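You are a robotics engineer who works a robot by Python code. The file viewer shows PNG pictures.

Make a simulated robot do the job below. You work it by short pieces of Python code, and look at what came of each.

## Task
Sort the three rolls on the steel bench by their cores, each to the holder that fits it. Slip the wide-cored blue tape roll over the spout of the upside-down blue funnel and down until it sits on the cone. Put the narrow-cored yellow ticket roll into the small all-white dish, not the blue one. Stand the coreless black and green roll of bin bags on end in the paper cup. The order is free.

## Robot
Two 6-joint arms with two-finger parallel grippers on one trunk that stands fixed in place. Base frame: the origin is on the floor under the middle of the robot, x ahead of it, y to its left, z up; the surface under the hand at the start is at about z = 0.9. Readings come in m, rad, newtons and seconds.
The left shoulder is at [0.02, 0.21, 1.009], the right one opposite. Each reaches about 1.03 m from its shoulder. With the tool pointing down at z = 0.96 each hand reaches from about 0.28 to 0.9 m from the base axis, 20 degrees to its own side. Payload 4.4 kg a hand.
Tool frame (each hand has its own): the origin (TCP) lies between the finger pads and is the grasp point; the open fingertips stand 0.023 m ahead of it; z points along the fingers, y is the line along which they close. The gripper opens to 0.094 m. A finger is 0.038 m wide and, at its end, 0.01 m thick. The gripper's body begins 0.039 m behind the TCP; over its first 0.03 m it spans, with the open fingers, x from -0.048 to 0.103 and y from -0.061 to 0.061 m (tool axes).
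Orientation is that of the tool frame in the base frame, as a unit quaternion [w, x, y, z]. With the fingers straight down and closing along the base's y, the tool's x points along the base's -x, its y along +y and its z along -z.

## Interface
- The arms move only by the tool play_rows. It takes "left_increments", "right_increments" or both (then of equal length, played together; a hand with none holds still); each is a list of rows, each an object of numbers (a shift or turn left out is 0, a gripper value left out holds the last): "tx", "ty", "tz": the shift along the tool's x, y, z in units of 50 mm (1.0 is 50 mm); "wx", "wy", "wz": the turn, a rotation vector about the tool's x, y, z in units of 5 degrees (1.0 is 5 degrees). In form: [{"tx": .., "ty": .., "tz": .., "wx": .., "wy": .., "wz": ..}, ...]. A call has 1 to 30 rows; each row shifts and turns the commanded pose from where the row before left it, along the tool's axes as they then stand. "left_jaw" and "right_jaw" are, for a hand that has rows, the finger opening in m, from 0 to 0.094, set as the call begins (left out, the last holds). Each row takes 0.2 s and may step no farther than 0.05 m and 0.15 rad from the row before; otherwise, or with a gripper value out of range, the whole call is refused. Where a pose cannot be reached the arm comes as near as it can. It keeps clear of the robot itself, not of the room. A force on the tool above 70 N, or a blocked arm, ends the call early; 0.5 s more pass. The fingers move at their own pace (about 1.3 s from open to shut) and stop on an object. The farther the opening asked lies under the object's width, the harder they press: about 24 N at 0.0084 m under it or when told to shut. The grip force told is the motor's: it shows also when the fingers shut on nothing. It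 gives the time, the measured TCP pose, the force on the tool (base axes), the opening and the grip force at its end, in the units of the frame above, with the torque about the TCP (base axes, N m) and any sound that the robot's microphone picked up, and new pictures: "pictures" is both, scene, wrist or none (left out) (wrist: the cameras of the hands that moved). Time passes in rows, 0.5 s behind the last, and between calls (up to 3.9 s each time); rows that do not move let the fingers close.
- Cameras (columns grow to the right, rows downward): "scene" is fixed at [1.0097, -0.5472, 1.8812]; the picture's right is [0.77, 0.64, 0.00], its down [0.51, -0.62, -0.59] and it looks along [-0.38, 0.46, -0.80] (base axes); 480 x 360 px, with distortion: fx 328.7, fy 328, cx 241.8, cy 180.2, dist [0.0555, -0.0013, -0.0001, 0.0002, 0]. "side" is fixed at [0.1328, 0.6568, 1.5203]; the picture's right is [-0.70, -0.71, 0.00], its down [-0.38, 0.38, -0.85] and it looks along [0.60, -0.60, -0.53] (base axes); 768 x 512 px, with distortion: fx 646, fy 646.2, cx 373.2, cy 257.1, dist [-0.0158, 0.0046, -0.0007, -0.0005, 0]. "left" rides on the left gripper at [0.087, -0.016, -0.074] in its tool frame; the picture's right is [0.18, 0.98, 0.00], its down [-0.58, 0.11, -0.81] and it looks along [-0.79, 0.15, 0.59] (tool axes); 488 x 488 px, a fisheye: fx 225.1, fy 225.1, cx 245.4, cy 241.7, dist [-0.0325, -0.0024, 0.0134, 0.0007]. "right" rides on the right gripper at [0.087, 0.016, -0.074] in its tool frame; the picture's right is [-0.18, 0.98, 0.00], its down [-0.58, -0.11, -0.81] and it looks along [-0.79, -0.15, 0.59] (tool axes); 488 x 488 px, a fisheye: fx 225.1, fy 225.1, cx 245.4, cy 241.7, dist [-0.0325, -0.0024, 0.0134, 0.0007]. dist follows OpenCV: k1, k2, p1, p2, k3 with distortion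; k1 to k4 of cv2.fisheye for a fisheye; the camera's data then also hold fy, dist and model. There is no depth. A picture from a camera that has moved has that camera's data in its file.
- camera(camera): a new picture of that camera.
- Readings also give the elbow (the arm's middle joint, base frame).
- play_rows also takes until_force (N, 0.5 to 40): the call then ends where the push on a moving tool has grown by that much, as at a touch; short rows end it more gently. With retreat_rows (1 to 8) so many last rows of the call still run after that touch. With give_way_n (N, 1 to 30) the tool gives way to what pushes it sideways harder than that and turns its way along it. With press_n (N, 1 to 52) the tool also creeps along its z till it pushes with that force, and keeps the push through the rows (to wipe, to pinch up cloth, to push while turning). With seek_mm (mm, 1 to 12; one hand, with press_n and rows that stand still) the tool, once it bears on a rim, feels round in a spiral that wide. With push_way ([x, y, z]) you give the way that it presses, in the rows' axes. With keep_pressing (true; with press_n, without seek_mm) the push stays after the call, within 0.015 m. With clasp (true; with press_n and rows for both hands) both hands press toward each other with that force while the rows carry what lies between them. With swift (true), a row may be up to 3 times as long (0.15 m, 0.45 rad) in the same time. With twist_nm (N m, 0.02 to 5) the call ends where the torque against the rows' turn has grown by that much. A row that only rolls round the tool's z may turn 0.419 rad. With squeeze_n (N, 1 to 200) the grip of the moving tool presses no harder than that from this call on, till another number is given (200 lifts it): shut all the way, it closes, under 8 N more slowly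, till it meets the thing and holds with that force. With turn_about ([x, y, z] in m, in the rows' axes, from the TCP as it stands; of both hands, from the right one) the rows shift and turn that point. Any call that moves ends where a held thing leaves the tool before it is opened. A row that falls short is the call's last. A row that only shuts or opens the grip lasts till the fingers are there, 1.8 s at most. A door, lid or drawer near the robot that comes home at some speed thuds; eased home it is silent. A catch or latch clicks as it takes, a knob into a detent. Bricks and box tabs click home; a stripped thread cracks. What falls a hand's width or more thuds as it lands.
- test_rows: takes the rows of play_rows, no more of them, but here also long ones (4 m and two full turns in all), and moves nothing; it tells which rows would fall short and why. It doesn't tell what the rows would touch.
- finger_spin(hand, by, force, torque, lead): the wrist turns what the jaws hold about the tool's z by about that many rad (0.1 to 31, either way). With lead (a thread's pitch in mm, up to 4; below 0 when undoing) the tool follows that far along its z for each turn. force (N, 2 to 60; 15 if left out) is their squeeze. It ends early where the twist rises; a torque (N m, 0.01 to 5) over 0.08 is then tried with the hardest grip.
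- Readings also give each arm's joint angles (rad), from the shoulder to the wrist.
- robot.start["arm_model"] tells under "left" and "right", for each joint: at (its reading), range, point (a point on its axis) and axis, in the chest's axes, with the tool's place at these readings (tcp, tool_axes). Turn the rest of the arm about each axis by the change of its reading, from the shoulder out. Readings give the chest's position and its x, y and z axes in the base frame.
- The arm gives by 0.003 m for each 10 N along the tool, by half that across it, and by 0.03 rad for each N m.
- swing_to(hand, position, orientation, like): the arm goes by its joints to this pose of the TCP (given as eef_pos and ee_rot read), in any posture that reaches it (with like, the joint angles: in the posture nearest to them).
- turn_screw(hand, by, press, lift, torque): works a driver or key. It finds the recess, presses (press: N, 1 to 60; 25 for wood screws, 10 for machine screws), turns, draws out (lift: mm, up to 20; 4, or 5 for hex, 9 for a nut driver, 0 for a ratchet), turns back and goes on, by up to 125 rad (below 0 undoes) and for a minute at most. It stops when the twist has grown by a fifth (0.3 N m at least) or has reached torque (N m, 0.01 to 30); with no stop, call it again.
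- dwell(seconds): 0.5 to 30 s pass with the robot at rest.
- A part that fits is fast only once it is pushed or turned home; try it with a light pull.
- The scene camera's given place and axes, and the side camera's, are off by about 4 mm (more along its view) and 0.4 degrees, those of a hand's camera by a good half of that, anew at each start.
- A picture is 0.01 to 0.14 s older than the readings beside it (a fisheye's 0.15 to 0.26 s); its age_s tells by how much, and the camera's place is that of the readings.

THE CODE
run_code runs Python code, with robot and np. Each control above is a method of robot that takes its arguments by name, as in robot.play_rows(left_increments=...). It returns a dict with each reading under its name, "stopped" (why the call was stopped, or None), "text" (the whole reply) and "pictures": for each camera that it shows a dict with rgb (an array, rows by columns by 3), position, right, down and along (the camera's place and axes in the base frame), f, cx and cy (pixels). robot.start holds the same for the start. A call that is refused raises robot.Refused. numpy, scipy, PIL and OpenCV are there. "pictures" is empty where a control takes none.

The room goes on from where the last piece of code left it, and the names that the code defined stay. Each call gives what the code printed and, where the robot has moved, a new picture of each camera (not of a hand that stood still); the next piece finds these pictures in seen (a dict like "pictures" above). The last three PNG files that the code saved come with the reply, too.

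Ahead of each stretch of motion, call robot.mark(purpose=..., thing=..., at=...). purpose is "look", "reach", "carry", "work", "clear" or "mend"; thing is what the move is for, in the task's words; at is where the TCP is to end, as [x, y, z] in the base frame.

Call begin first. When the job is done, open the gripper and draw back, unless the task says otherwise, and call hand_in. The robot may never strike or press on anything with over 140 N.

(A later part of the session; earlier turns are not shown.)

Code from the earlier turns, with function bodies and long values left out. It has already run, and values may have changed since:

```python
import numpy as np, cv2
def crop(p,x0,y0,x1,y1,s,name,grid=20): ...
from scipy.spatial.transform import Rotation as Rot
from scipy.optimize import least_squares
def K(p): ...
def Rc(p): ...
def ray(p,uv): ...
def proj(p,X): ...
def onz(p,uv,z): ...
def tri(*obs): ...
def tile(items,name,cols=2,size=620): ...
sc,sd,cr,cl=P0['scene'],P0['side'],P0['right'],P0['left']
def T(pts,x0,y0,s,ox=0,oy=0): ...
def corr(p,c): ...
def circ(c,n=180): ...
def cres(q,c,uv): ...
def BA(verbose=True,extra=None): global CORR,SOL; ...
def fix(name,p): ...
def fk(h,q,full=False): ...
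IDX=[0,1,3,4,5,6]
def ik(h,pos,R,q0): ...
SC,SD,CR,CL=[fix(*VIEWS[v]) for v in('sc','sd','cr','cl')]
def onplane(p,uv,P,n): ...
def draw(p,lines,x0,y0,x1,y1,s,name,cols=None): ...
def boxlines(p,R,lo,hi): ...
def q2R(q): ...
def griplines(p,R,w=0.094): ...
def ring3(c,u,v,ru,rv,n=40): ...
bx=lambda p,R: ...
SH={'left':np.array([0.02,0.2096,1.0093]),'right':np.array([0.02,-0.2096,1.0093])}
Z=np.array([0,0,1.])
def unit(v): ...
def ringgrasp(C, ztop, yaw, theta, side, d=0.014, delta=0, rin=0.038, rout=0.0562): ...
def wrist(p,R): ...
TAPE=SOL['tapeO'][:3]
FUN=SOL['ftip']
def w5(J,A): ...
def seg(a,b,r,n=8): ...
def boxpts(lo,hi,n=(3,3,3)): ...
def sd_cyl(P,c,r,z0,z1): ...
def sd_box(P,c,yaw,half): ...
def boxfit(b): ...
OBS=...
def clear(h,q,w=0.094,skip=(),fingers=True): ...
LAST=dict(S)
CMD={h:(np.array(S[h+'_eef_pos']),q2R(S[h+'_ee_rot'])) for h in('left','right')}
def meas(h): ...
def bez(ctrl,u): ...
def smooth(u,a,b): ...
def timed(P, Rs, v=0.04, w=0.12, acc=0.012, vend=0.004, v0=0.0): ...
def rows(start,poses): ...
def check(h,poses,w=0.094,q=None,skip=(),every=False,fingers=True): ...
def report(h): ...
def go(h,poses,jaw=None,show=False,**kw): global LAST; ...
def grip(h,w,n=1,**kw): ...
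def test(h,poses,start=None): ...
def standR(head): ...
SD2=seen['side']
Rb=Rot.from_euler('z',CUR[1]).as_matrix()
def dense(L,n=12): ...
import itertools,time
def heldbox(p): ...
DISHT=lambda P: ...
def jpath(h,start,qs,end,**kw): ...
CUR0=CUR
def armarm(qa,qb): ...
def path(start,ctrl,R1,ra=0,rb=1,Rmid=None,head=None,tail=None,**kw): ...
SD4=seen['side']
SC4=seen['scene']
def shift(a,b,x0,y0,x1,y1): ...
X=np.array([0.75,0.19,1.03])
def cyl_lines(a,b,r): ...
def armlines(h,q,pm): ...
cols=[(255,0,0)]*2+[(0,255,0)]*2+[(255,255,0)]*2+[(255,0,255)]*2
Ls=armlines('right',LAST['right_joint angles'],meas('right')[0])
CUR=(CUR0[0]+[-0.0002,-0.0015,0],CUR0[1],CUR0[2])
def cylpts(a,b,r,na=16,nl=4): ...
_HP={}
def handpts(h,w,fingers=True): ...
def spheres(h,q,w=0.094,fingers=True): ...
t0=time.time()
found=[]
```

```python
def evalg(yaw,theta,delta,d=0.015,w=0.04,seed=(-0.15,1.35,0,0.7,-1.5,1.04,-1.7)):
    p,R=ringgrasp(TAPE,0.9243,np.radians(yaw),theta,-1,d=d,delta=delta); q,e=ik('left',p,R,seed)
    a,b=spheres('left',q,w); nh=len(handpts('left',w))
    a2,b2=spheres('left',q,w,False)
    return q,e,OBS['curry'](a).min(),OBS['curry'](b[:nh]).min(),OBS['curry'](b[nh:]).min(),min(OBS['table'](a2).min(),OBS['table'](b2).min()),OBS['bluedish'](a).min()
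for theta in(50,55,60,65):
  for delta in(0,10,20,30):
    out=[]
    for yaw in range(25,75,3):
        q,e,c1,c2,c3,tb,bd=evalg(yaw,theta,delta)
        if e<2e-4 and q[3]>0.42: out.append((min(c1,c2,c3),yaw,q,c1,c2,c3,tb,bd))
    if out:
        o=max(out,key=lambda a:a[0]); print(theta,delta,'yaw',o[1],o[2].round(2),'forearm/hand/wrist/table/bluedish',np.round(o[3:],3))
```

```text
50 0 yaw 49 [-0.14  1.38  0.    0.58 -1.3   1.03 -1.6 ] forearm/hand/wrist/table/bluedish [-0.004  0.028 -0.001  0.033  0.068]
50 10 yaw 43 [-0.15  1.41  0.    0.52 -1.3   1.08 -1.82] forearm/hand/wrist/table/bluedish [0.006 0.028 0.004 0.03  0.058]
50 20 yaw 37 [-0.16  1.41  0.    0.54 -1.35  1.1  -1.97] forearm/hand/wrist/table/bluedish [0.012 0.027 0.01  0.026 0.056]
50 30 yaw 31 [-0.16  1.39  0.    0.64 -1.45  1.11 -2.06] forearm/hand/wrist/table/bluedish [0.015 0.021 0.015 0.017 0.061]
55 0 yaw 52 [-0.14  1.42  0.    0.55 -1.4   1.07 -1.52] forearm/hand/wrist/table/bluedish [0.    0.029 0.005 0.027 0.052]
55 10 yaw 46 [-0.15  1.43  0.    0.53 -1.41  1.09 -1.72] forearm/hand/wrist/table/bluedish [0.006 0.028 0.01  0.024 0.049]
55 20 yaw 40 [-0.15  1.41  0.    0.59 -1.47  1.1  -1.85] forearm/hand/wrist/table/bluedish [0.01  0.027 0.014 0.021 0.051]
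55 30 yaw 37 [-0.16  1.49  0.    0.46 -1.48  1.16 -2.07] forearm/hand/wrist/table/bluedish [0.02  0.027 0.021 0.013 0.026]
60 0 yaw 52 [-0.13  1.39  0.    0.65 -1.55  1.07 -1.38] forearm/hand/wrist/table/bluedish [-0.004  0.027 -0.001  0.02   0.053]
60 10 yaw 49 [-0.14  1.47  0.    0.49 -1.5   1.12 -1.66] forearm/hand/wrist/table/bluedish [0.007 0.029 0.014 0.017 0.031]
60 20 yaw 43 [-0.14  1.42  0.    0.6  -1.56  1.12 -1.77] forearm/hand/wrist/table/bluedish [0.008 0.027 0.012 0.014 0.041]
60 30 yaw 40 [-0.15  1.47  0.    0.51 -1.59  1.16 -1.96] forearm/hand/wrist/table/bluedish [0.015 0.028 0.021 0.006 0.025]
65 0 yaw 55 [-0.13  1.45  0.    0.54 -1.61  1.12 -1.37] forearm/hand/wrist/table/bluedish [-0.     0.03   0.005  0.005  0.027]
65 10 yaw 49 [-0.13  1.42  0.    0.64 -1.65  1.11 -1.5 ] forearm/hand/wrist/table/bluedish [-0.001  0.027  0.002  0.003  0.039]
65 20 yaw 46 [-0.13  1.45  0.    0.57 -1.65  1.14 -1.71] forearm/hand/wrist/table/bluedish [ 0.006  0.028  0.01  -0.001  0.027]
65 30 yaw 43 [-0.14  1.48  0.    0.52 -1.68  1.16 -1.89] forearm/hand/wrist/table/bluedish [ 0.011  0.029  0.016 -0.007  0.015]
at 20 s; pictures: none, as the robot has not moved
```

```python
def ring_in_hand(theta,d):
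    p,R=ringgrasp(np.zeros(3),0.0,0,theta,-1,d=d); return p-[0,0,-0.0122],R   # TCP and R relative to ring centre (ring frame)
def handfor(c,Rr,theta,d):
    p,R=ring_in_hand(theta,d); return c+Rr@p,Rr@R
def ringR(yaw,gx,gy): return (Rot.from_rotvec(np.radians([gx,gy,0]))*Rot.from_euler('z',yaw,degrees=True)).as_matrix()
head=np.degrees(np.arctan2(*(FUN-SH['left'])[1::-1])); uL=unit(np.r_[(FUN-SH['left'])[:2],0]); lL=np.cross(Z,uL); print(head)
for theta in(50,55,60,63):
  for g in(0,5,10,15,20,25):
    best=None
    for yaw in head+np.array([-30,-22,-14,-6]):
      for dirn in(-40,-20,0,20):
        axis=Rot.from_euler('z',dirn,degrees=True).apply(-lL)*g
        p,R=handfor(np.r_[FUN[:2],0.955],ringR(yaw,axis[0],axis[1]),theta,0.015); q,e=ik('left',p,R,[-0.3,1.4,0,0.6,-1.3,0.5,-1.8])
        s=(e>2e-4,e if e>2e-4 else -q[3])
        if best is None or s<best[0]: best=(s,yaw,dirn,q,e)
    _,yaw,dirn,q,e=best
    print(theta,g,round(yaw),dirn,q.round(2),round(e,4),{k:v for k,v in clear('left',q,0.022,fingers=False).items() if v<0.03})
    if q[3]>0.6: break
```

```text
-16.343477641037254
50 0 -38 -40 [-0.2   1.49  0.    0.28 -2.86 -0.58 -0.78] 0.0421 {'stamp': 0.004}
50 5 -38 0 [-0.2   1.5   0.    0.27 -2.86 -0.54 -0.8 ] 0.0308 {'stamp': -0.002}
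50 10 -38 0 [-0.2   1.51  0.    0.28 -2.78 -0.47 -0.9 ] 0.0206 {'stamp': -0.008}
50 15 -38 0 [-0.2   1.52  0.    0.32 -2.64 -0.39 -1.06] 0.0108 {'stamp': -0.008, 'bluedish': 0.028}
50 20 -38 0 [-0.21  1.52  0.    0.39 -2.38 -0.3  -1.34] 0.0012 {'stamp': -0.011, 'bluedish': 0.025}
50 25 -38 0 [-0.29  1.43  0.    0.67 -1.24 -0.17 -2.48] 0.0 {'table': 0.023, 'stamp': -0.007}
55 0 -38 -40 [-0.2   1.5   0.    0.27 -2.83 -0.54 -0.8 ] 0.0333 {'stamp': -0.001}
55 5 -38 0 [-0.2   1.51  0.    0.29 -2.73 -0.47 -0.92] 0.0231 {'stamp': -0.007}
55 10 -38 0 [-0.2   1.51  0.    0.34 -2.58 -0.39 -1.1 ] 0.0132 {'stamp': -0.007, 'bluedish': 0.028}
55 15 -38 0 [-0.21  1.52  0.    0.4  -2.32 -0.31 -1.37] 0.0036 {'stamp': -0.011, 'bluedish': 0.025}
55 20 -38 0 [-0.27  1.44  0.    0.64 -1.42 -0.2  -2.28] 0.0 {'table': 0.019, 'stamp': -0.009}
60 0 -38 -40 [-0.2   1.51  0.    0.31 -2.68 -0.46 -0.94] 0.0259 {'stamp': -0.005}
60 5 -38 0 [-0.2   1.51  0.    0.35 -2.52 -0.39 -1.13] 0.016 {'stamp': -0.006, 'bluedish': 0.028}
60 10 -38 0 [-0.21  1.52  0.    0.4  -2.27 -0.32 -1.4 ] 0.0065 {'table': 0.029, 'stamp': -0.01, 'bluedish': 0.024}
60 15 -38 0 [-0.25  1.47  0.    0.56 -1.64 -0.23 -2.04] 0.0 {'table': 0.016, 'stamp': -0.01}
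60 20 -38 0 [-0.29  1.46  0.    0.63 -1.11 -0.25 -2.57] 0.0 {'table': 0.014, 'stamp': -0.008}
63 0 -38 -40 [-0.2   1.51  0.    0.34 -2.56 -0.41 -1.06] 0.0219 {'stamp': -0.006}
63 5 -38 0 [-0.21  1.51  0.    0.39 -2.34 -0.34 -1.3 ] 0.0122 {'stamp': -0.006, 'bluedish': 0.025}
63 10 -30 0 [-0.26  1.51  0.    0.48 -1.84 -0.12 -1.74] 0.0021 {'table': 0.021, 'stamp': -0.007, 'bluedish': 0.029, 'spout': 0.028}
63 15 -38 0 [-0.27  1.48  0.    0.58 -1.38 -0.25 -2.29] 0.0 {'table': 0.011, 'stamp': -0.007}
63 20 -38 0 [-0.29  1.47  0.    0.61 -1.03 -0.3  -2.66] 0.0 {'table': 0.009, 'stamp': -0.009}
at 20 s; pictures: none, as the robot has not moved
```

```python
def lgrasp(yaw,theta,delta,short,d=0.015):
    p,R=ringgrasp(TAPE,0.9243,np.radians(yaw),theta,-1,d=d,delta=delta)
    return p-short*np.array([np.cos(np.radians(yaw)),np.sin(np.radians(yaw)),0]),R
def evalp(p,R,w=0.036,seed=(-0.15,1.35,0,0.7,-1.5,1.04,-1.7)):
    q,e=ik('left',p,R,seed); a,b=spheres('left',q,w); nh=len(handpts('left',w)); a2,b2=spheres('left',q,w,False)
    return q,e,OBS['curry'](a).min(),OBS['curry'](b[:nh]).min(),OBS['curry'](b[nh:]).min(),min(OBS['table'](a2).min(),OBS['table'](b2).min()),OBS['bluedish'](a).min(),(handpts('left',w)@R.T+p)[:,2].min()-0.8997
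for seed in((-0.15,1.35,0,0.7,-1.5,1.04,-1.7),(0,1.35,0,0.5,1.8,-1.1,1.4)):
 for theta in(40,45,50,55):
  for delta,short in((0,0.008),(10,0),(10,0.006),(15,0.006),(20,0.004)):
    out=[]
    for yaw in np.arange(28,66,2.):
        o=evalp(*lgrasp(yaw,theta,delta,short),seed=seed)
        if o[1]<2e-4 and o[0][3]>(0.42 if seed[4]<0 else 0.2): out.append((min(o[2:5]),yaw,o))
    if out:
        _,yaw,o=max(out,key=lambda a:a[0]); print(theta,delta,short,'yaw',yaw,o[0].round(2),'forearm/hand/wrist/table/bluedish/tips',np.round(o[2:],3))
```

```text
40 0 0.008 yaw 46.0 [-0.16  1.41  0.    0.43 -1.03  1.08 -1.86] forearm/hand/wrist/table/bluedish/tips [-0.     0.025 -0.007  0.046  0.068  0.011]
40 10 0 yaw 34.0 [-0.16  1.37  0.    0.54 -1.08  1.04 -2.05] forearm/hand/wrist/table/bluedish/tips [-0.001  0.026 -0.005  0.043  0.083  0.006]
40 10 0.006 yaw 36.0 [-0.16  1.37  0.    0.54 -1.09  1.07 -2.02] forearm/hand/wrist/table/bluedish/tips [ 0.004  0.023 -0.005  0.043  0.082  0.006]
40 15 0.006 yaw 32.0 [-0.17  1.35  0.    0.59 -1.13  1.07 -2.08] forearm/hand/wrist/table/bluedish/tips [ 0.007  0.02  -0.002  0.039  0.086  0.004]
40 20 0.004 yaw 30.0 [-0.17  1.41  0.    0.49 -1.15  1.13 -2.19] forearm/hand/wrist/table/bluedish/tips [0.014 0.021 0.001 0.034 0.067 0.002]
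45 0 0.008 yaw 48.0 [-0.15  1.37  0.    0.57 -1.19  1.04 -1.68] forearm/hand/wrist/table/bluedish/tips [-0.     0.024 -0.004  0.04   0.079  0.011]
45 10 0 yaw 38.0 [-0.15  1.36  0.    0.59 -1.21  1.03 -1.9 ] forearm/hand/wrist/table/bluedish/tips [ 0.     0.028 -0.002  0.037  0.079  0.006]
45 10 0.006 yaw 40.0 [-0.16  1.37  0.    0.57 -1.21  1.07 -1.88] forearm/hand/wrist/table/bluedish/tips [ 0.006  0.024 -0.     0.037  0.076  0.006]
45 15 0.006 yaw 38.0 [-0.17  1.42  0.    0.48 -1.21  1.12 -2.01] forearm/hand/wrist/table/bluedish/tips [0.013 0.025 0.005 0.035 0.059 0.004]
45 20 0.004 yaw 34.0 [-0.17  1.4   0.    0.54 -1.26  1.11 -2.06] forearm/hand/wrist/table/bluedish/tips [0.014 0.022 0.007 0.03  0.066 0.002]
50 0 0.008 yaw 52.0 [-0.16  1.43  0.    0.49 -1.28  1.1  -1.61] forearm/hand/wrist/table/bluedish/tips [0.007 0.025 0.003 0.033 0.054 0.011]
50 10 0 yaw 42.0 [-0.15  1.38  0.    0.59 -1.32  1.05 -1.79] forearm/hand/wrist/table/bluedish/tips [0.003 0.027 0.002 0.03  0.067 0.006]
50 10 0.006 yaw 44.0 [-0.16  1.4   0.    0.55 -1.31  1.09 -1.78] forearm/hand/wrist/table/bluedish/tips [0.009 0.024 0.006 0.03  0.063 0.006]
50 15 0.006 yaw 42.0 [-0.16  1.45  0.    0.45 -1.3   1.14 -1.92] forearm/hand/wrist/table/bluedish/tips [0.016 0.025 0.009 0.029 0.044 0.004]
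50 20 0.004 yaw 38.0 [-0.16  1.42  0.    0.54 -1.35  1.12 -1.96] forearm/hand/wrist/table/bluedish/tips [0.015 0.025 0.012 0.026 0.056 0.002]
55 0 0.008 yaw 54.0 [-0.15  1.44  0.    0.5  -1.39  1.11 -1.52] forearm/hand/wrist/table/bluedish/tips [0.009 0.025 0.011 0.027 0.046 0.011]
55 10 0 yaw 46.0 [-0.15  1.43  0.    0.53 -1.41  1.09 -1.72] forearm/hand/wrist/table/bluedish/tips [0.006 0.028 0.01  0.024 0.049 0.006]
55 10 0.006 yaw 48.0 [-0.16  1.47  0.    0.43 -1.38  1.14 -1.75] forearm/hand/wrist/table/bluedish/tips [0.014 0.025 0.014 0.024 0.034 0.006]
55 15 0.006 yaw 44.0 [-0.16  1.41  0.    0.58 -1.44  1.12 -1.77] forearm/hand/wrist/table/bluedish/tips [0.012 0.023 0.014 0.022 0.052 0.004]
55 20 0.004 yaw 42.0 [-0.16  1.46  0.    0.49 -1.43  1.14 -1.89] forearm/hand/wrist/table/bluedish/tips [0.016 0.025 0.018 0.021 0.039 0.002]
40 0 0.008 yaw 36.0 [-0.05  1.31  0.    0.34  2.28 -1.01  0.87] forearm/hand/wrist/table/bluedish/tips [-0.017  0.018 -0.023  0.046  0.123  0.011]
40 10 0 yaw 28.0 [-0.06  1.36  0.    0.23  2.25 -1.07  0.63] forearm/hand/wrist/table/bluedish/tips [-0.02   0.019 -0.027  0.043  0.1    0.006]
40 10 0.006 yaw 28.0 [-0.07  1.32  0.    0.33  2.23 -1.04  0.69] forearm/hand/wrist/table/bluedish/tips [-0.017  0.014 -0.023  0.043  0.118  0.006]
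45 0 0.008 yaw 38.0 [-0.07  1.3   0.    0.4   2.15 -0.96  1.  ] forearm/hand/wrist/table/bluedish/tips [-0.02   0.016 -0.025  0.04   0.127  0.011]
45 10 0 yaw 28.0 [-0.07  1.29  0.    0.41  2.13 -0.95  0.78] forearm/hand/wrist/table/bluedish/tips [-0.021  0.016 -0.026  0.037  0.128  0.006]
45 10 0.006 yaw 30.0 [-0.08  1.29  0.    0.41  2.11 -0.98  0.82] forearm/hand/wrist/table/bluedish/tips [-0.02   0.013 -0.026  0.037  0.127  0.006]
45 15 0.006 yaw 28.0 [-0.09  1.31  0.    0.38  2.08 -1.01  0.75] forearm/hand/wrist/table/bluedish/tips [-0.022  0.012 -0.026  0.035  0.12   0.004]
45 20 0.004 yaw 28.0 [-0.1   1.38  0.    0.24  2.05 -1.09  0.65] forearm/hand/wrist/table/bluedish/tips [-0.025  0.015 -0.032  0.03   0.092  0.002]
50 0 0.008 yaw 40.0 [-0.08  1.29  0.    0.43  2.02 -0.94  1.13] forearm/hand/wrist/table/bluedish/tips [-0.025  0.014 -0.028  0.033  0.126  0.011]
50 10 0 yaw 28.0 [-0.08  1.26  0.    0.52  2.   -0.87  0.91] forearm/hand/wrist/table/bluedish/tips [-0.026  0.014 -0.029  0.03   0.139  0.006]
50 10 0.006 yaw 32.0 [-0.09  1.28  0.    0.46  1.99 -0.94  0.95] forearm/hand/wrist/table/bluedish/tips [-0.026  0.013 -0.027  0.03   0.129  0.006]
50 15 0.006 yaw 30.0 [-0.1   1.29  0.    0.45  1.96 -0.97  0.87] forearm/hand/wrist/table/bluedish/tips [-0.027  0.011 -0.028  0.029  0.124  0.004]
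50 20 0.004 yaw 30.0 [-0.11  1.35  0.    0.34  1.94 -1.03  0.78] forearm/hand/wrist/table/bluedish/tips [-0.03   0.014 -0.029  0.026  0.104  0.002]
55 0 0.008 yaw 40.0 [-0.1   1.28  0.    0.5   1.88 -0.9   1.26] forearm/hand/wrist/table/bluedish/tips [-0.031  0.011 -0.03   0.027  0.129  0.011]
55 10 0 yaw 32.0 [-0.09  1.28  0.    0.5   1.87 -0.88  1.04] forearm/hand/wrist/table/bluedish/tips [-0.033  0.016 -0.03   0.024  0.13   0.006]
55 10 0.006 yaw 32.0 [-0.1   1.26  0.    0.55  1.85 -0.88  1.08] forearm/hand/wrist/table/bluedish/tips [-0.032  0.01  -0.032  0.024  0.136  0.006]
55 15 0.006 yaw 34.0 [-0.11  1.32  0.    0.43  1.85 -0.98  0.98] forearm/hand/wrist/table/bluedish/tips [-0.032  0.014 -0.03   0.022  0.114  0.004]
55 20 0.004 yaw 28.0 [-0.11  1.28  0.    0.52  1.8  -0.92  0.92] forearm/hand/wrist/table/bluedish/tips [-0.032  0.01  -0.03   0.021  0.128  0.002]
at 20 s; pictures: none, as the robot has not moved
```

```python
from scipy.optimize import minimize
LG=dict(yaw=45,theta=54,delta=14,short=0.006)
PLG,RLG=lgrasp(**LG); o=evalp(PLG,RLG); print(PLG.round(4),o[0].round(2),np.round(o[1:],4))
PLP=PLG+[-0.003,-0.010,0.035]; o=evalp(PLP,RLG); qlp=o[0]; print(qlp.round(2),np.round(o[1:],4))
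ql=np.array(LAST['left_joint angles'])
def cmin(h,q,w,keys):
    P=np.vstack(spheres(h,q,w)); return min(OBS[k](P).min() for k in keys)
uu=np.linspace(0,1,26)[1:-1]
def cost(x):
    q1=np.zeros(7); q2=np.zeros(7); q1[IDX]=x[:6]; q2[IDX]=x[6:]
    Q=bez([ql,q1,q2,qlp],uu); c=0
    for u,q in zip(uu,Q):
        want=0.045 if u<0.6 else 0.045-(u-0.6)/0.4*0.027
        c+=max(0,want-cmin('left',q,0.045,('curry','stock','spout','stamp','table')))**2*4000+max(0,0.55-q[3])**2*5
    Qf=np.array([ql,q1,q2,qlp]); P=np.array([fk('left',q)[0] for q in bez(Qf,np.linspace(0,1,12))])
    return c+np.linalg.norm(np.diff(P,axis=0),axis=1).sum()+0.15*(np.diff(Qf,axis=0)**2).sum()
x0=np.r_[[-0.35,0.75,0.8,-0.7,1.4,-1.4],[-0.33,1.15,0.7,-1.3,1.1,-1.7]]
t0=time.time(); o=minimize(cost,x0,method='L-BFGS-B',options=dict(maxiter=25,eps=1e-3)); print(o.fun,o.x.round(2),time.time()-t0)
qa=np.zeros(7); qb=np.zeros(7); qa[IDX]=o.x[:6]; qb[IDX]=o.x[6:]
pL3=jpath('left',CMD['left'],[ql,qa,qb,qlp],(PLP,RLG),v=0.03,w=0.12,acc=0.006,vend=0.003)
q=ql
for i,(p,R) in enumerate(pL3):
    q,e=ik('left',p,R,q); c=clear('left',q,0.045); print(i,p.round(3),q.round(2),round(e,4),{k:v for k,v in c.items() if v<0.06},round(armarm(q,np.array(LAST['right_joint angles'])),3))
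test('left',pL3+[(PLG,RLG)])
```

```text
[0.9495 0.209  0.9378] [-0.16  1.46  0.    0.47 -1.38  1.14 -1.82] [0.     0.015  0.0245 0.014  0.0239 0.0407 0.0043]
[-0.19  1.43  0.    0.44 -1.35  1.17 -1.87] [0.     0.0258 0.0194 0.0184 0.0589 0.0591 0.0393]
0.8643058154000574 [-0.15  0.84  0.97 -0.77  1.29 -1.48 -0.44  0.73  0.75 -1.23  0.9  -1.7 ] 44.04530429840088
0 [0.743 0.356 1.185] [-0.07  0.75  0.    0.82 -0.37  1.59 -1.31] 0.0 {} 0.319
1 [0.75  0.353 1.181] [-0.08  0.76  0.    0.83 -0.41  1.56 -1.33] 0.0 {} 0.319
2 [0.76  0.348 1.179] [-0.09  0.77  0.    0.84 -0.46  1.52 -1.35] 0.0 {} 0.319
3 [0.772 0.341 1.18 ] [-0.11  0.78  0.    0.85 -0.53  1.47 -1.38] 0.0 {} 0.319
4 [0.787 0.331 1.186] [-0.14  0.79  0.    0.86 -0.6   1.41 -1.42] 0.0 {} 0.303
5 [0.801 0.319 1.196] [-0.16  0.8   0.    0.86 -0.68  1.36 -1.45] 0.0 {} 0.285
6 [0.816 0.306 1.209] [-0.19  0.81  0.    0.85 -0.75  1.31 -1.48] 0.0 {} 0.267
7 [0.83  0.29  1.223] [-0.21  0.82  0.    0.84 -0.82  1.26 -1.52] 0.0 {} 0.25
8 [0.844 0.274 1.237] [-0.23  0.84  0.    0.82 -0.9   1.21 -1.56] 0.0 {} 0.233
9 [0.859 0.255 1.248] [-0.26  0.87  0.    0.79 -0.97  1.17 -1.6 ] 0.0 {} 0.219
10 [0.875 0.236 1.255] [-0.27  0.9   0.    0.76 -1.05  1.13 -1.64] 0.0 {} 0.209
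11 [0.892 0.215 1.25 ] [-0.29  0.96  0.    0.71 -1.12  1.1  -1.68] 0.0 {} 0.203
12 [0.909 0.2   1.231] [-0.29  1.02  0.    0.66 -1.19  1.08 -1.72] 0.0 {} 0.195
13 [0.921 0.191 1.205] [-0.28  1.08  0.    0.62 -1.23  1.08 -1.75] 0.0 {} 0.193
14 [0.931 0.187 1.177] [-0.27  1.14  0.    0.59 -1.26  1.09 -1.78] 0.0 {} 0.194
15 [0.938 0.185 1.148] [-0.26  1.19  0.    0.56 -1.28  1.1  -1.8 ] 0.0 {'curry': 0.053} 0.199
16 [0.943 0.185 1.119] [-0.25  1.23  0.    0.54 -1.3   1.11 -1.81] 0.0 {'curry': 0.036} 0.205
17 [0.946 0.186 1.091] [-0.24  1.27  0.    0.51 -1.32  1.12 -1.83] 0.0 {'curry': 0.027} 0.208
18 [0.948 0.188 1.066] [-0.23  1.31  0.    0.5  -1.33  1.13 -1.84] 0.0 {'curry': 0.014} 0.213
19 [0.949 0.19  1.044] [-0.22  1.34  0.    0.48 -1.33  1.14 -1.84] 0.0 {'curry': 0.016} 0.218
20 [0.949 0.192 1.024] [-0.21  1.37  0.    0.47 -1.34  1.15 -1.85] 0.0 {'curry': 0.018} 0.224
21 [0.948 0.194 1.008] [-0.2   1.39  0.    0.46 -1.35  1.16 -1.86] 0.0 {'curry': 0.018} 0.23
22 [0.948 0.196 0.995] [-0.2   1.41  0.    0.45 -1.35  1.16 -1.86] 0.0 {'curry': 0.019} 0.235
23 [0.947 0.197 0.985] [-0.19  1.42  0.    0.45 -1.35  1.17 -1.86] 0.0 {'table': 0.05, 'curry': 0.019} 0.239
24 [0.947 0.198 0.977] [-0.19  1.43  0.    0.45 -1.35  1.17 -1.87] 0.0 {'table': 0.043, 'curry': 0.018} 0.242
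25 [0.947 0.199 0.973] [-0.19  1.43  0.    0.44 -1.35  1.17 -1.87] 0.0 {'table': 0.038, 'curry': 0.018, 'bluedish': 0.059} 0.244
every row is in reach
at 20 s; pictures: scene, side
```

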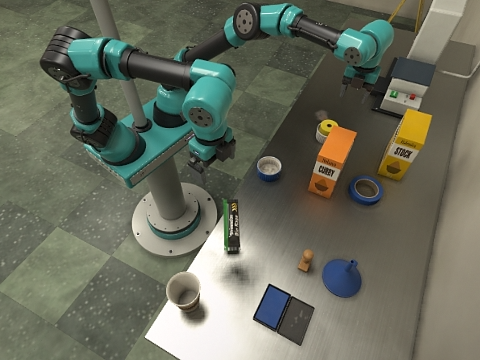

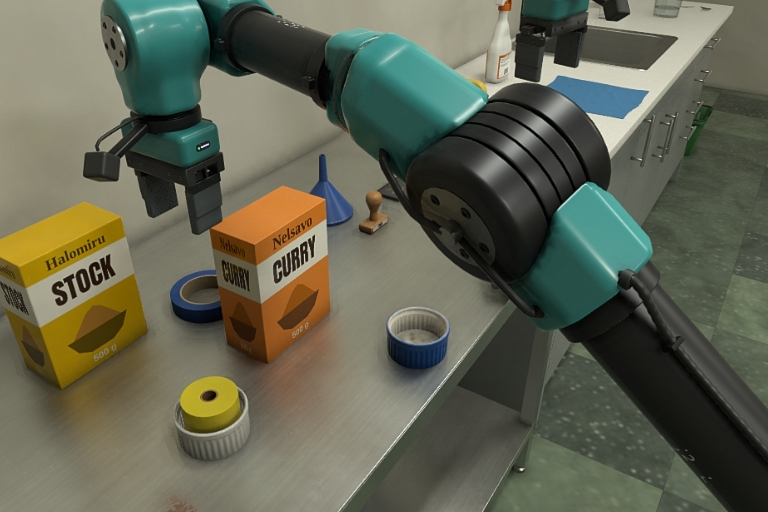

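```python
def parts(h,q,w,f):
    a,b=spheres(h,q,w); nh=len(handpts(h,w)); d=f(b)
    n1=225; n2=n1+27; n3=n2+32
    return dict(arm=f(a).min().round(3),body=d[:n1].min().round(3),back=d[n1:n2].min().round(3),cam=d[n2:n3].min().round(3),fing=d[n3:nh].min().round(3),wrist=d[nh:].min().round(3))
def show(h,poses,q,w,key='curry',start=0):
    for i,(p,R) in enumerate(poses):
        q,e=ik(h,p,R,q)
        if i>=start: print(i,p.round(3),q.round(2),round(e,4),{k:float(v) for k,v in parts(h,q,w,OBS[key]).items() if v<0.05})
    return q
show('left',pL3,ql,0.04,start=15)
PLP=PLG+[-0.002,-0.010,0.035]
for c in([[0.80,0.29,1.25],[0.90,0.15,1.29],[0.945,0.145,1.13],[0.95,0.185,1.02]],):
    pL3=path(CMD['left'],[np.array(a) for a in c]+[PLP],RLG,0,0.7,v=0.03,w=0.12,acc=0.006,vend=0.003); print()
    qlp=show('left',pL3,ql,0.04)
```

```text
15 [0.938 0.185 1.148] [-0.26  1.19  0.    0.56 -1.28  1.1  -1.8 ] 0.0 {}
16 [0.943 0.185 1.119] [-0.25  1.23  0.    0.54 -1.3   1.11 -1.81] 0.0 {'body': 0.044, 'back': 0.036}
17 [0.946 0.186 1.091] [-0.24  1.27  0.    0.51 -1.32  1.12 -1.83] 0.0 {'arm': 0.045, 'body': 0.027, 'back': 0.027, 'wrist': 0.033}
18 [0.948 0.188 1.066] [-0.23  1.31  0.    0.5  -1.33  1.13 -1.84] 0.0 {'arm': 0.034, 'body': 0.014, 'back': 0.028, 'wrist': 0.024}
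19 [0.949 0.19  1.044] [-0.22  1.34  0.    0.48 -1.33  1.14 -1.84] 0.0 {'arm': 0.03, 'body': 0.016, 'back': 0.029, 'wrist': 0.02}
20 [0.949 0.192 1.024] [-0.21  1.37  0.    0.47 -1.34  1.15 -1.85] 0.0 {'arm': 0.029, 'body': 0.018, 'back': 0.029, 'wrist': 0.018}
21 [0.948 0.194 1.008] [-0.2   1.39  0.    0.46 -1.35  1.16 -1.86] 0.0 {'arm': 0.028, 'body': 0.019, 'back': 0.029, 'wrist': 0.018}
22 [0.948 0.196 0.995] [-0.2   1.41  0.    0.45 -1.35  1.16 -1.86] 0.0 {'arm': 0.027, 'body': 0.019, 'back': 0.029, 'wrist': 0.019}
23 [0.947 0.197 0.985] [-0.19  1.42  0.    0.45 -1.35  1.17 -1.86] 0.0 {'arm': 0.027, 'body': 0.019, 'back': 0.028, 'wrist': 0.019}
24 [0.947 0.198 0.977] [-0.19  1.43  0.    0.45 -1.35  1.17 -1.87] 0.0 {'arm': 0.026, 'body': 0.019, 'back': 0.028, 'wrist': 0.018}
25 [0.947 0.199 0.973] [-0.19  1.43  0.    0.44 -1.35  1.17 -1.87] 0.0 {'arm': 0.026, 'body': 0.019, 'back': 0.027, 'wrist': 0.018}

0 [0.743 0.353 1.192] [-0.08  0.76  0.    0.78 -0.35  1.63 -1.3 ] 0.0 {}
1 [0.751 0.345 1.199] [-0.09  0.8   0.    0.7  -0.35  1.67 -1.31] 0.0 {}
2 [0.761 0.332 1.207] [-0.11  0.86  0.    0.57 -0.38  1.74 -1.33] 0.0 {}
3 [0.775 0.315 1.217] [-0.14  1.    0.    0.27 -0.43  1.89 -1.42] 0.0023 {}
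4 [0.793 0.294 1.226] [-0.18  1.01  0.    0.28 -0.5   1.84 -1.46] 0.0132 {}
5 [0.811 0.273 1.231] [-0.22  1.03  0.    0.3  -0.59  1.79 -1.52] 0.0222 {}
6 [0.826 0.255 1.232] [-0.25  1.05  0.    0.31 -0.68  1.74 -1.58] 0.0281 {}
7 [0.841 0.24  1.23 ] [-0.27  1.08  0.    0.32 -0.76  1.69 -1.64] 0.0316 {}
8 [0.854 0.226 1.226] [-0.29  1.1   0.    0.33 -0.83  1.64 -1.71] 0.0331 {}
9 [0.866 0.214 1.219] [-0.3   1.12  0.    0.34 -0.9   1.59 -1.77] 0.033 {}
10 [0.877 0.204 1.21 ] [-0.31  1.15  0.    0.35 -0.97  1.55 -1.82] 0.0314 {}
11 [0.888 0.194 1.198] [-0.31  1.18  0.    0.36 -1.04  1.5  -1.88] 0.0285 {}
12 [0.899 0.186 1.184] [-0.31  1.21  0.    0.36 -1.11  1.44 -1.93] 0.0245 {}
13 [0.91  0.179 1.165] [-0.3   1.24  0.    0.37 -1.17  1.39 -1.97] 0.0194 {}
14 [0.922 0.174 1.14 ] [-0.29  1.28  0.    0.37 -1.24  1.33 -2.01] 0.0137 {'back': 0.035}
15 [0.931 0.173 1.112] [-0.28  1.32  0.    0.38 -1.28  1.28 -2.01] 0.0095 {'body': 0.033, 'back': 0.023, 'fing': 0.044}
16 [0.937 0.174 1.085] [-0.26  1.35  0.    0.38 -1.3   1.26 -2.  ] 0.0081 {'body': 0.019, 'back': 0.025, 'fing': 0.043, 'wrist': 0.032}
17 [0.942 0.177 1.061] [-0.25  1.38  0.    0.38 -1.31  1.24 -1.98] 0.0076 {'body': 0.005, 'back': 0.028, 'fing': 0.049, 'wrist': 0.023}
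18 [0.945 0.181 1.04 ] [-0.23  1.4   0.    0.38 -1.32  1.22 -1.96] 0.0066 {'arm': 0.045, 'body': 0.009, 'back': 0.029, 'wrist': 0.021}
19 [0.947 0.185 1.022] [-0.22  1.42  0.    0.38 -1.32  1.21 -1.94] 0.0054 {'arm': 0.04, 'body': 0.012, 'back': 0.028, 'wrist': 0.022}
20 [0.948 0.189 1.006] [-0.21  1.43  0.    0.38 -1.33  1.2  -1.93] 0.0041 {'arm': 0.036, 'body': 0.015, 'back': 0.028, 'wrist': 0.022}
21 [0.948 0.193 0.994] [-0.2   1.44  0.    0.38 -1.33  1.19 -1.92] 0.0029 {'arm': 0.033, 'body': 0.017, 'back': 0.028, 'wrist': 0.021}
22 [0.948 0.196 0.984] [-0.2   1.45  0.    0.38 -1.34  1.19 -1.91] 0.0018 {'arm': 0.03, 'body': 0.019, 'back': 0.028, 'wrist': 0.02}
23 [0.948 0.198 0.977] [-0.19  1.46  0.    0.38 -1.34  1.18 -1.91] 0.001 {'arm': 0.029, 'body': 0.02, 'back': 0.028, 'wrist': 0.018}
24 [0.948 0.199 0.973] [-0.19  1.46  0.    0.38 -1.34  1.18 -1.9 ] 0.0004 {'arm': 0.027, 'body': 0.02, 'back': 0.028, 'wrist': 0.018}
at 20 s; pictures: none, as the robot has not moved
```

```python
PLP=PLG+[-0.003,-0.010,0.033]; qlp,e=ik('left',PLP,RLG,[-0.19,1.43,0,0.5,-1.35,1.17,-1.87]); print(qlp.round(3),e)
best=None
for a1,a2,b1,b2,c1 in itertools.product((-0.2,-0.3),(0.65,0.75),(-0.42,-0.5),(0.85,1.0),(-0.27,-0.32)):
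    Q=[ql,np.array([a1,a2,0,0.9,-0.7,1.35,-1.45]),np.array([b1,b2,0,0.75,-1.25,1.05,-1.7]),np.array([c1,1.25,0,0.6,-1.38,1.1,-1.8]),qlp]
    qs=bez(Q,np.linspace(0,1,40)); cs=[cmin('left',q,0.04,('curry','stock','spout','stamp')) for q in qs]
    P=np.array([fk('left',q)[0] for q in qs]); Lg=np.linalg.norm(np.diff(P,axis=0),axis=1).sum()
    s=min(cs[:-3])*10+min(min(cs[:24]),0.04)*3-Lg*0.3
    if best is None or s>best[0]: best=(s,Q,min(cs[:-3]),min(cs[:24]),Lg)
print(np.round(best[1],2),best[2:])
pL3=jpath('left',CMD['left'],best[1],(PLP,RLG),v=0.03,w=0.12,acc=0.006,vend=0.003)
qlp=show('left',pL3,ql,0.04); check('left',pL3,0.04); test('left',pL3+[(PLG,RLG)])
```

```text
[-0.186  1.432  0.     0.453 -1.358  1.171 -1.859] 2.8191959922444197e-08
[[-0.07  0.74  0.    0.83 -0.35  1.6  -1.3 ]
 [-0.2   0.75  0.    0.9  -0.7   1.35 -1.45]
 [-0.42  1.    0.    0.75 -1.25  1.05 -1.7 ]
 [-0.32  1.25  0.    0.6  -1.38  1.1  -1.8 ]
 [-0.19  1.43  0.    0.45 -1.36  1.17 -1.86]] (np.float64(0.013908013953043141), np.float64(0.06895941284498663), np.float64(0.49474527751042613))
0 [0.742 0.355 1.19 ] [-0.08  0.75  0.    0.82 -0.37  1.59 -1.31] 0.0 {}
1 [0.748 0.351 1.192] [-0.09  0.75  0.    0.82 -0.4   1.57 -1.32] 0.0 {}
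2 [0.756 0.344 1.195] [-0.11  0.75  0.    0.83 -0.45  1.54 -1.34] 0.0 {}
3 [0.768 0.334 1.199] [-0.13  0.76  0.    0.83 -0.51  1.49 -1.37] 0.0 {}
4 [0.783 0.32  1.203] [-0.16  0.78  0.    0.83 -0.58  1.45 -1.41] 0.0 {}
5 [0.798 0.304 1.206] [-0.18  0.8   0.    0.83 -0.66  1.4  -1.44] 0.0 {}
6 [0.814 0.286 1.209] [-0.21  0.83  0.    0.82 -0.74  1.36 -1.48] 0.0 {}
7 [0.83  0.267 1.211] [-0.23  0.86  0.    0.81 -0.81  1.32 -1.51] 0.0 {}
8 [0.846 0.247 1.211] [-0.26  0.89  0.    0.79 -0.89  1.28 -1.55] 0.0 {}
9 [0.862 0.225 1.208] [-0.28  0.93  0.    0.77 -0.96  1.24 -1.58] 0.0 {}
10 [0.877 0.203 1.202] [-0.29  0.98  0.    0.75 -1.04  1.21 -1.62] 0.0 {}
11 [0.893 0.182 1.191] [-0.31  1.03  0.    0.72 -1.11  1.17 -1.66] 0.0 {}
12 [0.907 0.163 1.174] [-0.31  1.08  0.    0.69 -1.18  1.15 -1.7 ] 0.0 {}
13 [0.92  0.15  1.152] [-0.31  1.14  0.    0.65 -1.24  1.13 -1.74] 0.0 {}
14 [0.93  0.144 1.125] [-0.3   1.2   0.    0.61 -1.29  1.13 -1.77] 0.0 {'body': 0.037, 'back': 0.046}
15 [0.938 0.145 1.098] [-0.29  1.25  0.    0.58 -1.32  1.13 -1.79] 0.0 {'body': 0.025, 'back': 0.046, 'fing': 0.044}
16 [0.943 0.151 1.072] [-0.27  1.29  0.    0.55 -1.34  1.13 -1.81] 0.0 {'body': 0.019, 'back': 0.046, 'fing': 0.049, 'wrist': 0.038}
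17 [0.945 0.158 1.05 ] [-0.25  1.33  0.    0.53 -1.35  1.14 -1.82] 0.0 {'body': 0.018, 'back': 0.043, 'wrist': 0.032}
18 [0.947 0.166 1.03 ] [-0.24  1.35  0.    0.51 -1.36  1.14 -1.83] 0.0 {'arm': 0.049, 'body': 0.015, 'back': 0.04, 'wrist': 0.03}
19 [0.948 0.174 1.014] [-0.22  1.38  0.    0.49 -1.36  1.15 -1.84] 0.0 {'arm': 0.043, 'body': 0.014, 'back': 0.037, 'wrist': 0.027}
20 [0.948 0.182 1.   ] [-0.21  1.39  0.    0.48 -1.36  1.16 -1.85] 0.0 {'arm': 0.038, 'body': 0.015, 'back': 0.033, 'wrist': 0.026}
21 [0.947 0.188 0.989] [-0.2   1.41  0.    0.47 -1.36  1.16 -1.85] 0.0 {'arm': 0.033, 'body': 0.017, 'back': 0.031, 'wrist': 0.023}
22 [0.947 0.193 0.98 ] [-0.19  1.42  0.    0.46 -1.36  1.17 -1.86] 0.0 {'arm': 0.03, 'body': 0.018, 'back': 0.029, 'wrist': 0.021}
23 [0.947 0.197 0.974] [-0.19  1.43  0.    0.46 -1.36  1.17 -1.86] 0.0 {'arm': 0.027, 'body': 0.019, 'back': 0.028, 'wrist': 0.02}
24 [0.947 0.199 0.971] [-0.19  1.43  0.    0.45 -1.36  1.17 -1.86] 0.0 {'arm': 0.025, 'body': 0.019, 'back': 0.027, 'wrist': 0.019}
left 25 rows; ikerr 0.0 max dq 0.08 min elbow 0.45 end q [-0.19  1.43  0.    0.45 -1.36  1.17 -1.86] {'table': (0.037, 24), 'curry': (0.014, 19)}
every row is in reach
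at 20 s; pictures: scene, side
```

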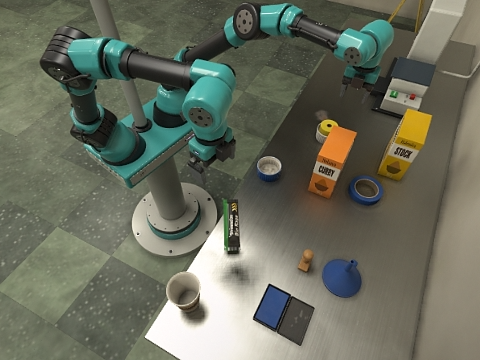

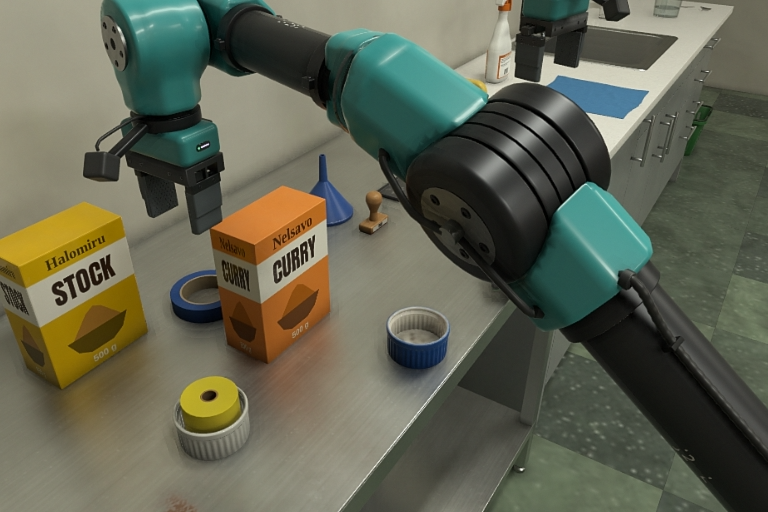

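```python
robot.mark(purpose='reach',thing='blue tape roll',at=PLG.tolist())
r=go('left',pL3,jaw=0.038,show=True)
```

```text
left t 25.4 pos [0.9455 0.1967 0.97  ] err mm [-1.  -2.3 -0.8] deg [-0.21 -0.34 -0.12] F [0.9, 0.0, 0.1] T [-0.03, 0.03, 0.04] grip 0.038 0.1 q [-0.187, 1.395, 0.0, 0.538, -1.379, 1.155, -1.805] stopped None
t: 25.4
left_eef_pos: [0.9455, 0.1967, 0.97]
left_ee_rot: [-0.27, 0.838, 0.288, 0.377]
left_ft_force: [0.9, 0.0, 0.1]
left_torque: [-0.03, 0.03, 0.04]
left_grip_width: 0.038
left_grip_force: 0.1
left_joint angles: [-0.187, 1.395, 0.0, 0.538, -1.379, 1.155, -1.805]
left_elbow: [0.4777, 0.1415, 1.0763]
right_eef_pos: [0.6288, -0.1967, 1.2639]
right_ee_rot: [0.0, 0.001, 1.0, 0.0]
right_ft_force: [-0.3, -0.2, 0.0]
right_torque: [-0.01, -0.02, 0.0]
right_grip_width: 0.0942
right_grip_force: 0.0
right_joint angles: [-0.363, 0.476, 0.0, 1.255, -0.326, 1.541, 0.394]
right_elbow: [0.253, -0.2616, 1.4109]
left joints allow a turn about the tool's z of: [1.047, -4.887]
chest position: [-0.0001, 0.0001, 1.0093]
chest axes: [[1.0, -0.0001, 0.0], [0.0001, 1.0, 0.0], [0.0, 0.0, 1.0]]
at 25 s; pictures: scene, left, side
```

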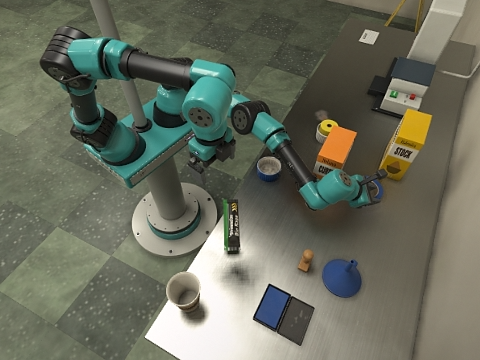

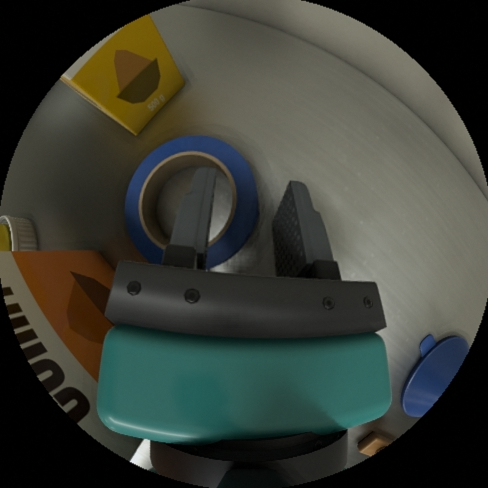

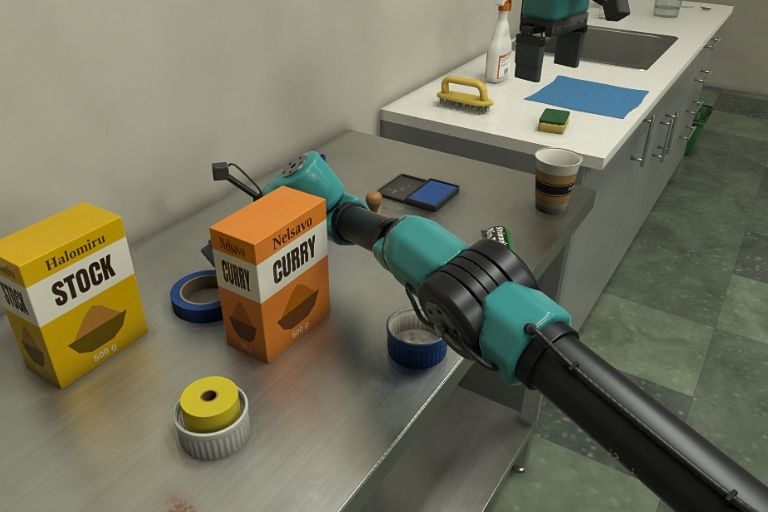

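```python
L5=seen['left']; SD5=seen['side']; SC5=seen['scene']
print('curry shift',shift(SD4,SD5,268,232,320,286))
def edge_ring(q,c0,r0,sign,chan,span=0.004,n=90,mask=None):
    # radial edge search about a level circle; returns pixel points
    im=cv2.GaussianBlur(chan.astype(np.float32),(0,0),0.7); out=[]
    for a in np.linspace(0,2*np.pi,n,endpoint=False):
        rr=np.linspace(r0-span,r0+span,41); X=np.c_[c0[0]+rr*np.cos(a),c0[1]+rr*np.sin(a),np.full(41,c0[2])]
        uv=proj(q,X).astype(np.float32); v=cv2.remap(im,uv[None,:,0],uv[None,:,1],cv2.INTER_LINEAR)[0]; g=sign*np.gradient(v); k=g[2:-2].argmax()+2
        if mask is None or mask(uv[k]): out.append((*uv[k],g[k]))
    o=np.array(out); return o[o[:,2]>0.45*np.median(o[:,2]),:2]
def blue(p): im=p['rgb'].astype(np.float32); return im[...,2]-im[...,0]
Q5=fix('left',L5); m=lambda uv:uv[1]<255 and not(160<uv[0]<218 and uv[1]>162)
e=edge_ring(Q5,TAPE,0.0405,1,blue(L5),0.006,mask=m)
o=least_squares(lambda x:cres(Q5,np.r_[x[:2],0.9243,x[2]],e),[*TAPE[:2],0.04],loss='soft_l1',f_scale=0.5); print('core outer edge',o.x.round(4),len(e),np.std(o.fun).round(2))
T5=np.r_[o.x[:2],0.9243]
p,R=meas('left')
draw(Q5,[circ([*T5,0.0562]),circ([*T5,0.038]),circ([*T5[:2],0.8997,0.038])]+[dense(l) for l in griplines(PLG,RLG,0.038)[:2]],110,120,340,290,5,'a.png')
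a,b=spheres('left',np.array(LAST['left_joint angles']),0.038); off=p-fk('left',LAST['left_joint angles'])[0]; print('fk off',off.round(4),parts('left',np.array(LAST['left_joint angles']),0.038,OBS['curry']))
draw(fix('scene',SC5),[dense(boxlines(CUR[0],Rb,-CUR[2],CUR[2]))]+armlines('left',LAST['left_joint angles'],p),230,110,400,230,7,'b.png',[(0,255,255)]+cols);
```

```text
curry shift (array([ 0.04, -0.06], dtype=float32), 0.967)
core outer edge [0.9224 0.2496 0.0415] 73 0.25
fk off [ 0.0004  0.0008 -0.0006] {'arm': np.float64(0.026), 'body': np.float64(0.017), 'back': np.float64(0.026), 'cam': np.float64(0.072), 'fing': np.float64(0.061), 'wrist': np.float64(0.018)}
at 25 s; pictures: a.png, b.png
```

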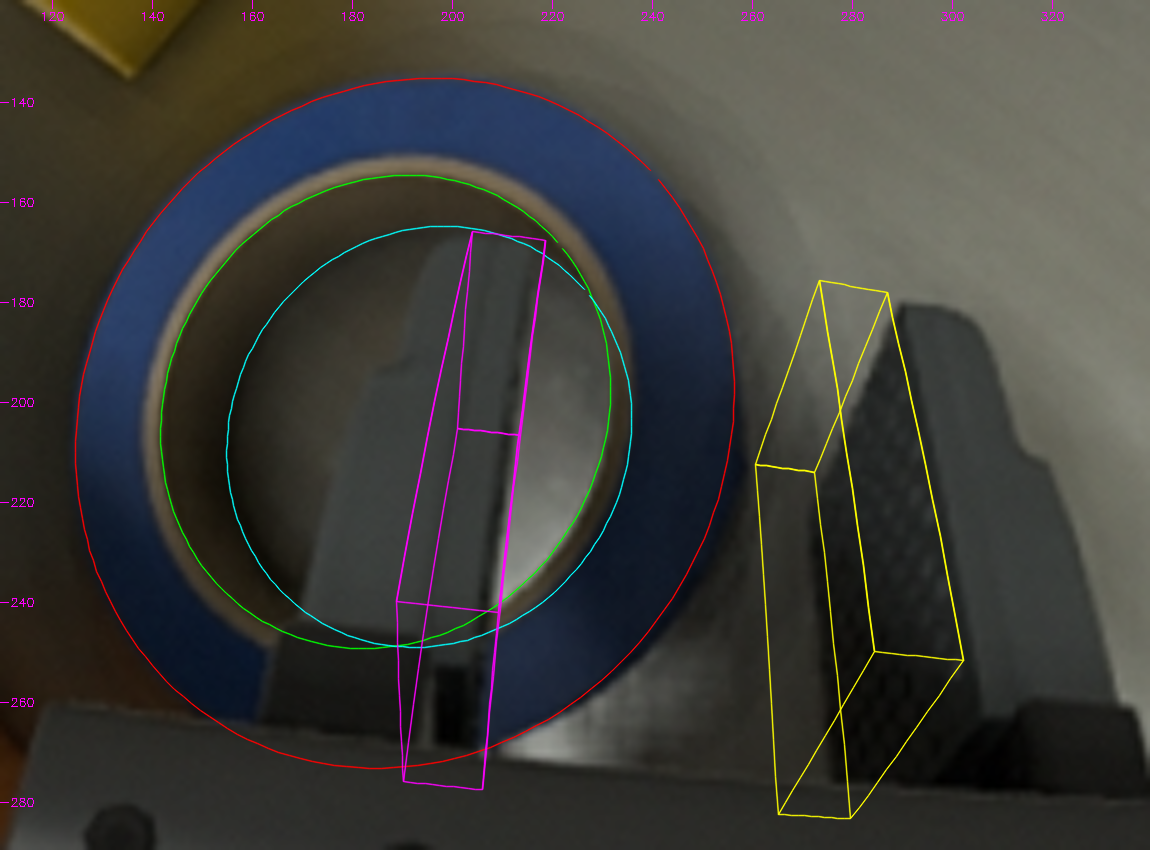

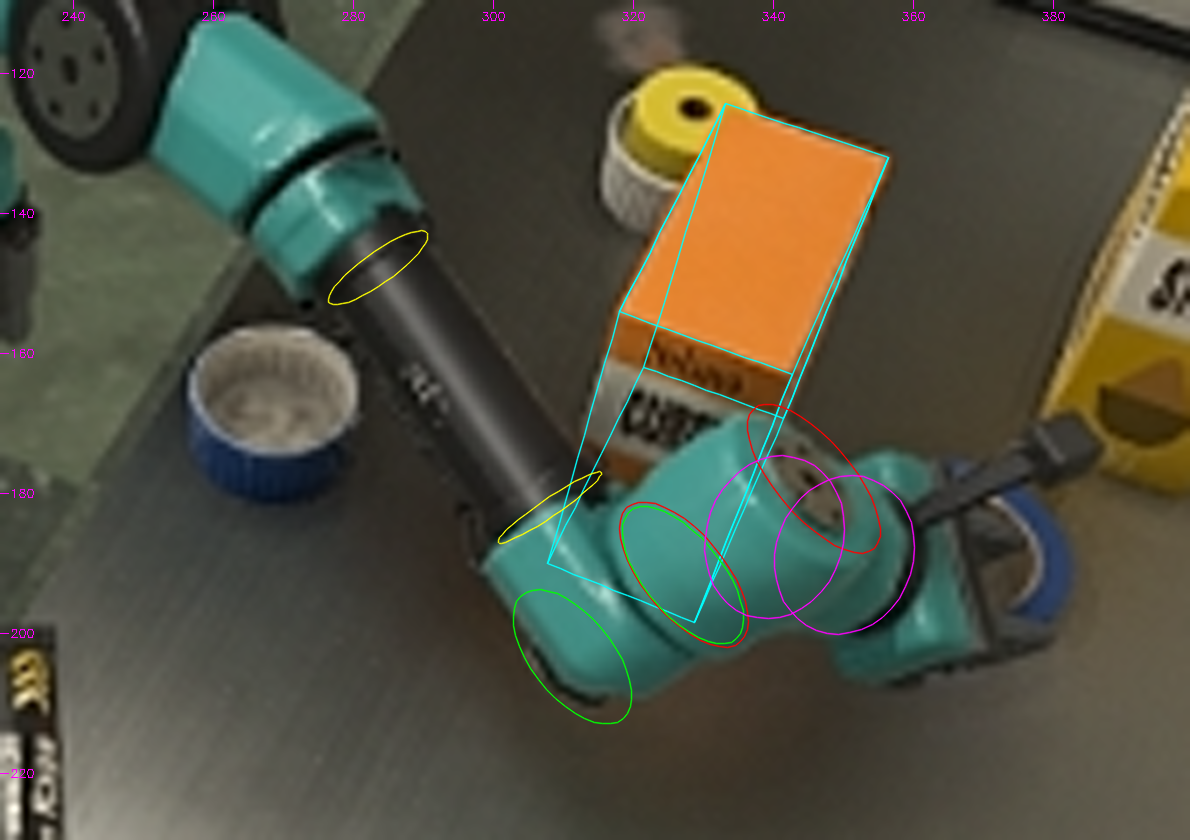

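```python
TAPE=T5.copy(); PLG,RLG=lgrasp(**LG)
def fingerpts(w,s): return boxpts((-.018,s*w/2,-0.039),(.018,s*(w/2+.010),0.0225),(37,3,62))
def ringgap(p,R,w,C):
    o=[]
    for s in(1,-1):
        X=fingerpts(w,s)@R.T+p; lo=X[:,2].min(); X=X[X[:,2]<C[2]]
        o.append((np.hypot(*(X[:,:2]-C[:2]).T).min().round(4),np.hypot(*(X[:,:2]-C[:2]).T).max().round(4),lo.round(4)) if len(X) else None)
    return o
tg=PLG+[0.0005,0.0015,0.0008]
pd=path(CMD['left'],[tg+[0,-0.001,0.02],tg],RLG,v=0.006,vend=0.003)
for p,R in pd: print(p.round(4),ringgap(p+[-0.001,-0.002,-0.0008],R,0.038,TAPE))
show('left',pd,np.array(LAST['left_joint angles']),0.038,start=len(pd)-1); test('left',pd)
```

```text
[0.9478 0.2019 0.967 ] [None, None]
[0.949  0.2046 0.9626] [None, None]
[0.9499 0.2067 0.958 ] [(np.float64(0.0721), np.float64(0.0724), np.float64(0.9232)), None]
[0.9505 0.2083 0.9531] [(np.float64(0.0617), np.float64(0.0737), np.float64(0.9184)), None]
[0.951  0.2095 0.9481] [(np.float64(0.0611), np.float64(0.0757), np.float64(0.9133)), None]
[0.9512 0.2103 0.943 ] [(np.float64(0.0607), np.float64(0.078), np.float64(0.9082)), (np.float64(0.0142), np.float64(0.0259), np.float64(0.9198))]
[0.9513 0.2106 0.9386] [(np.float64(0.0605), np.float64(0.081), np.float64(0.9038)), (np.float64(0.014), np.float64(0.0292), np.float64(0.9154))]
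6 [0.951 0.211 0.939] [-0.16  1.5   0.    0.38 -1.36  1.15 -1.88] 0.0005 {'arm': 0.016, 'body': 0.026, 'back': 0.032, 'wrist': 0.012}
every row is in reach
at 25 s; pictures: scene, side
```

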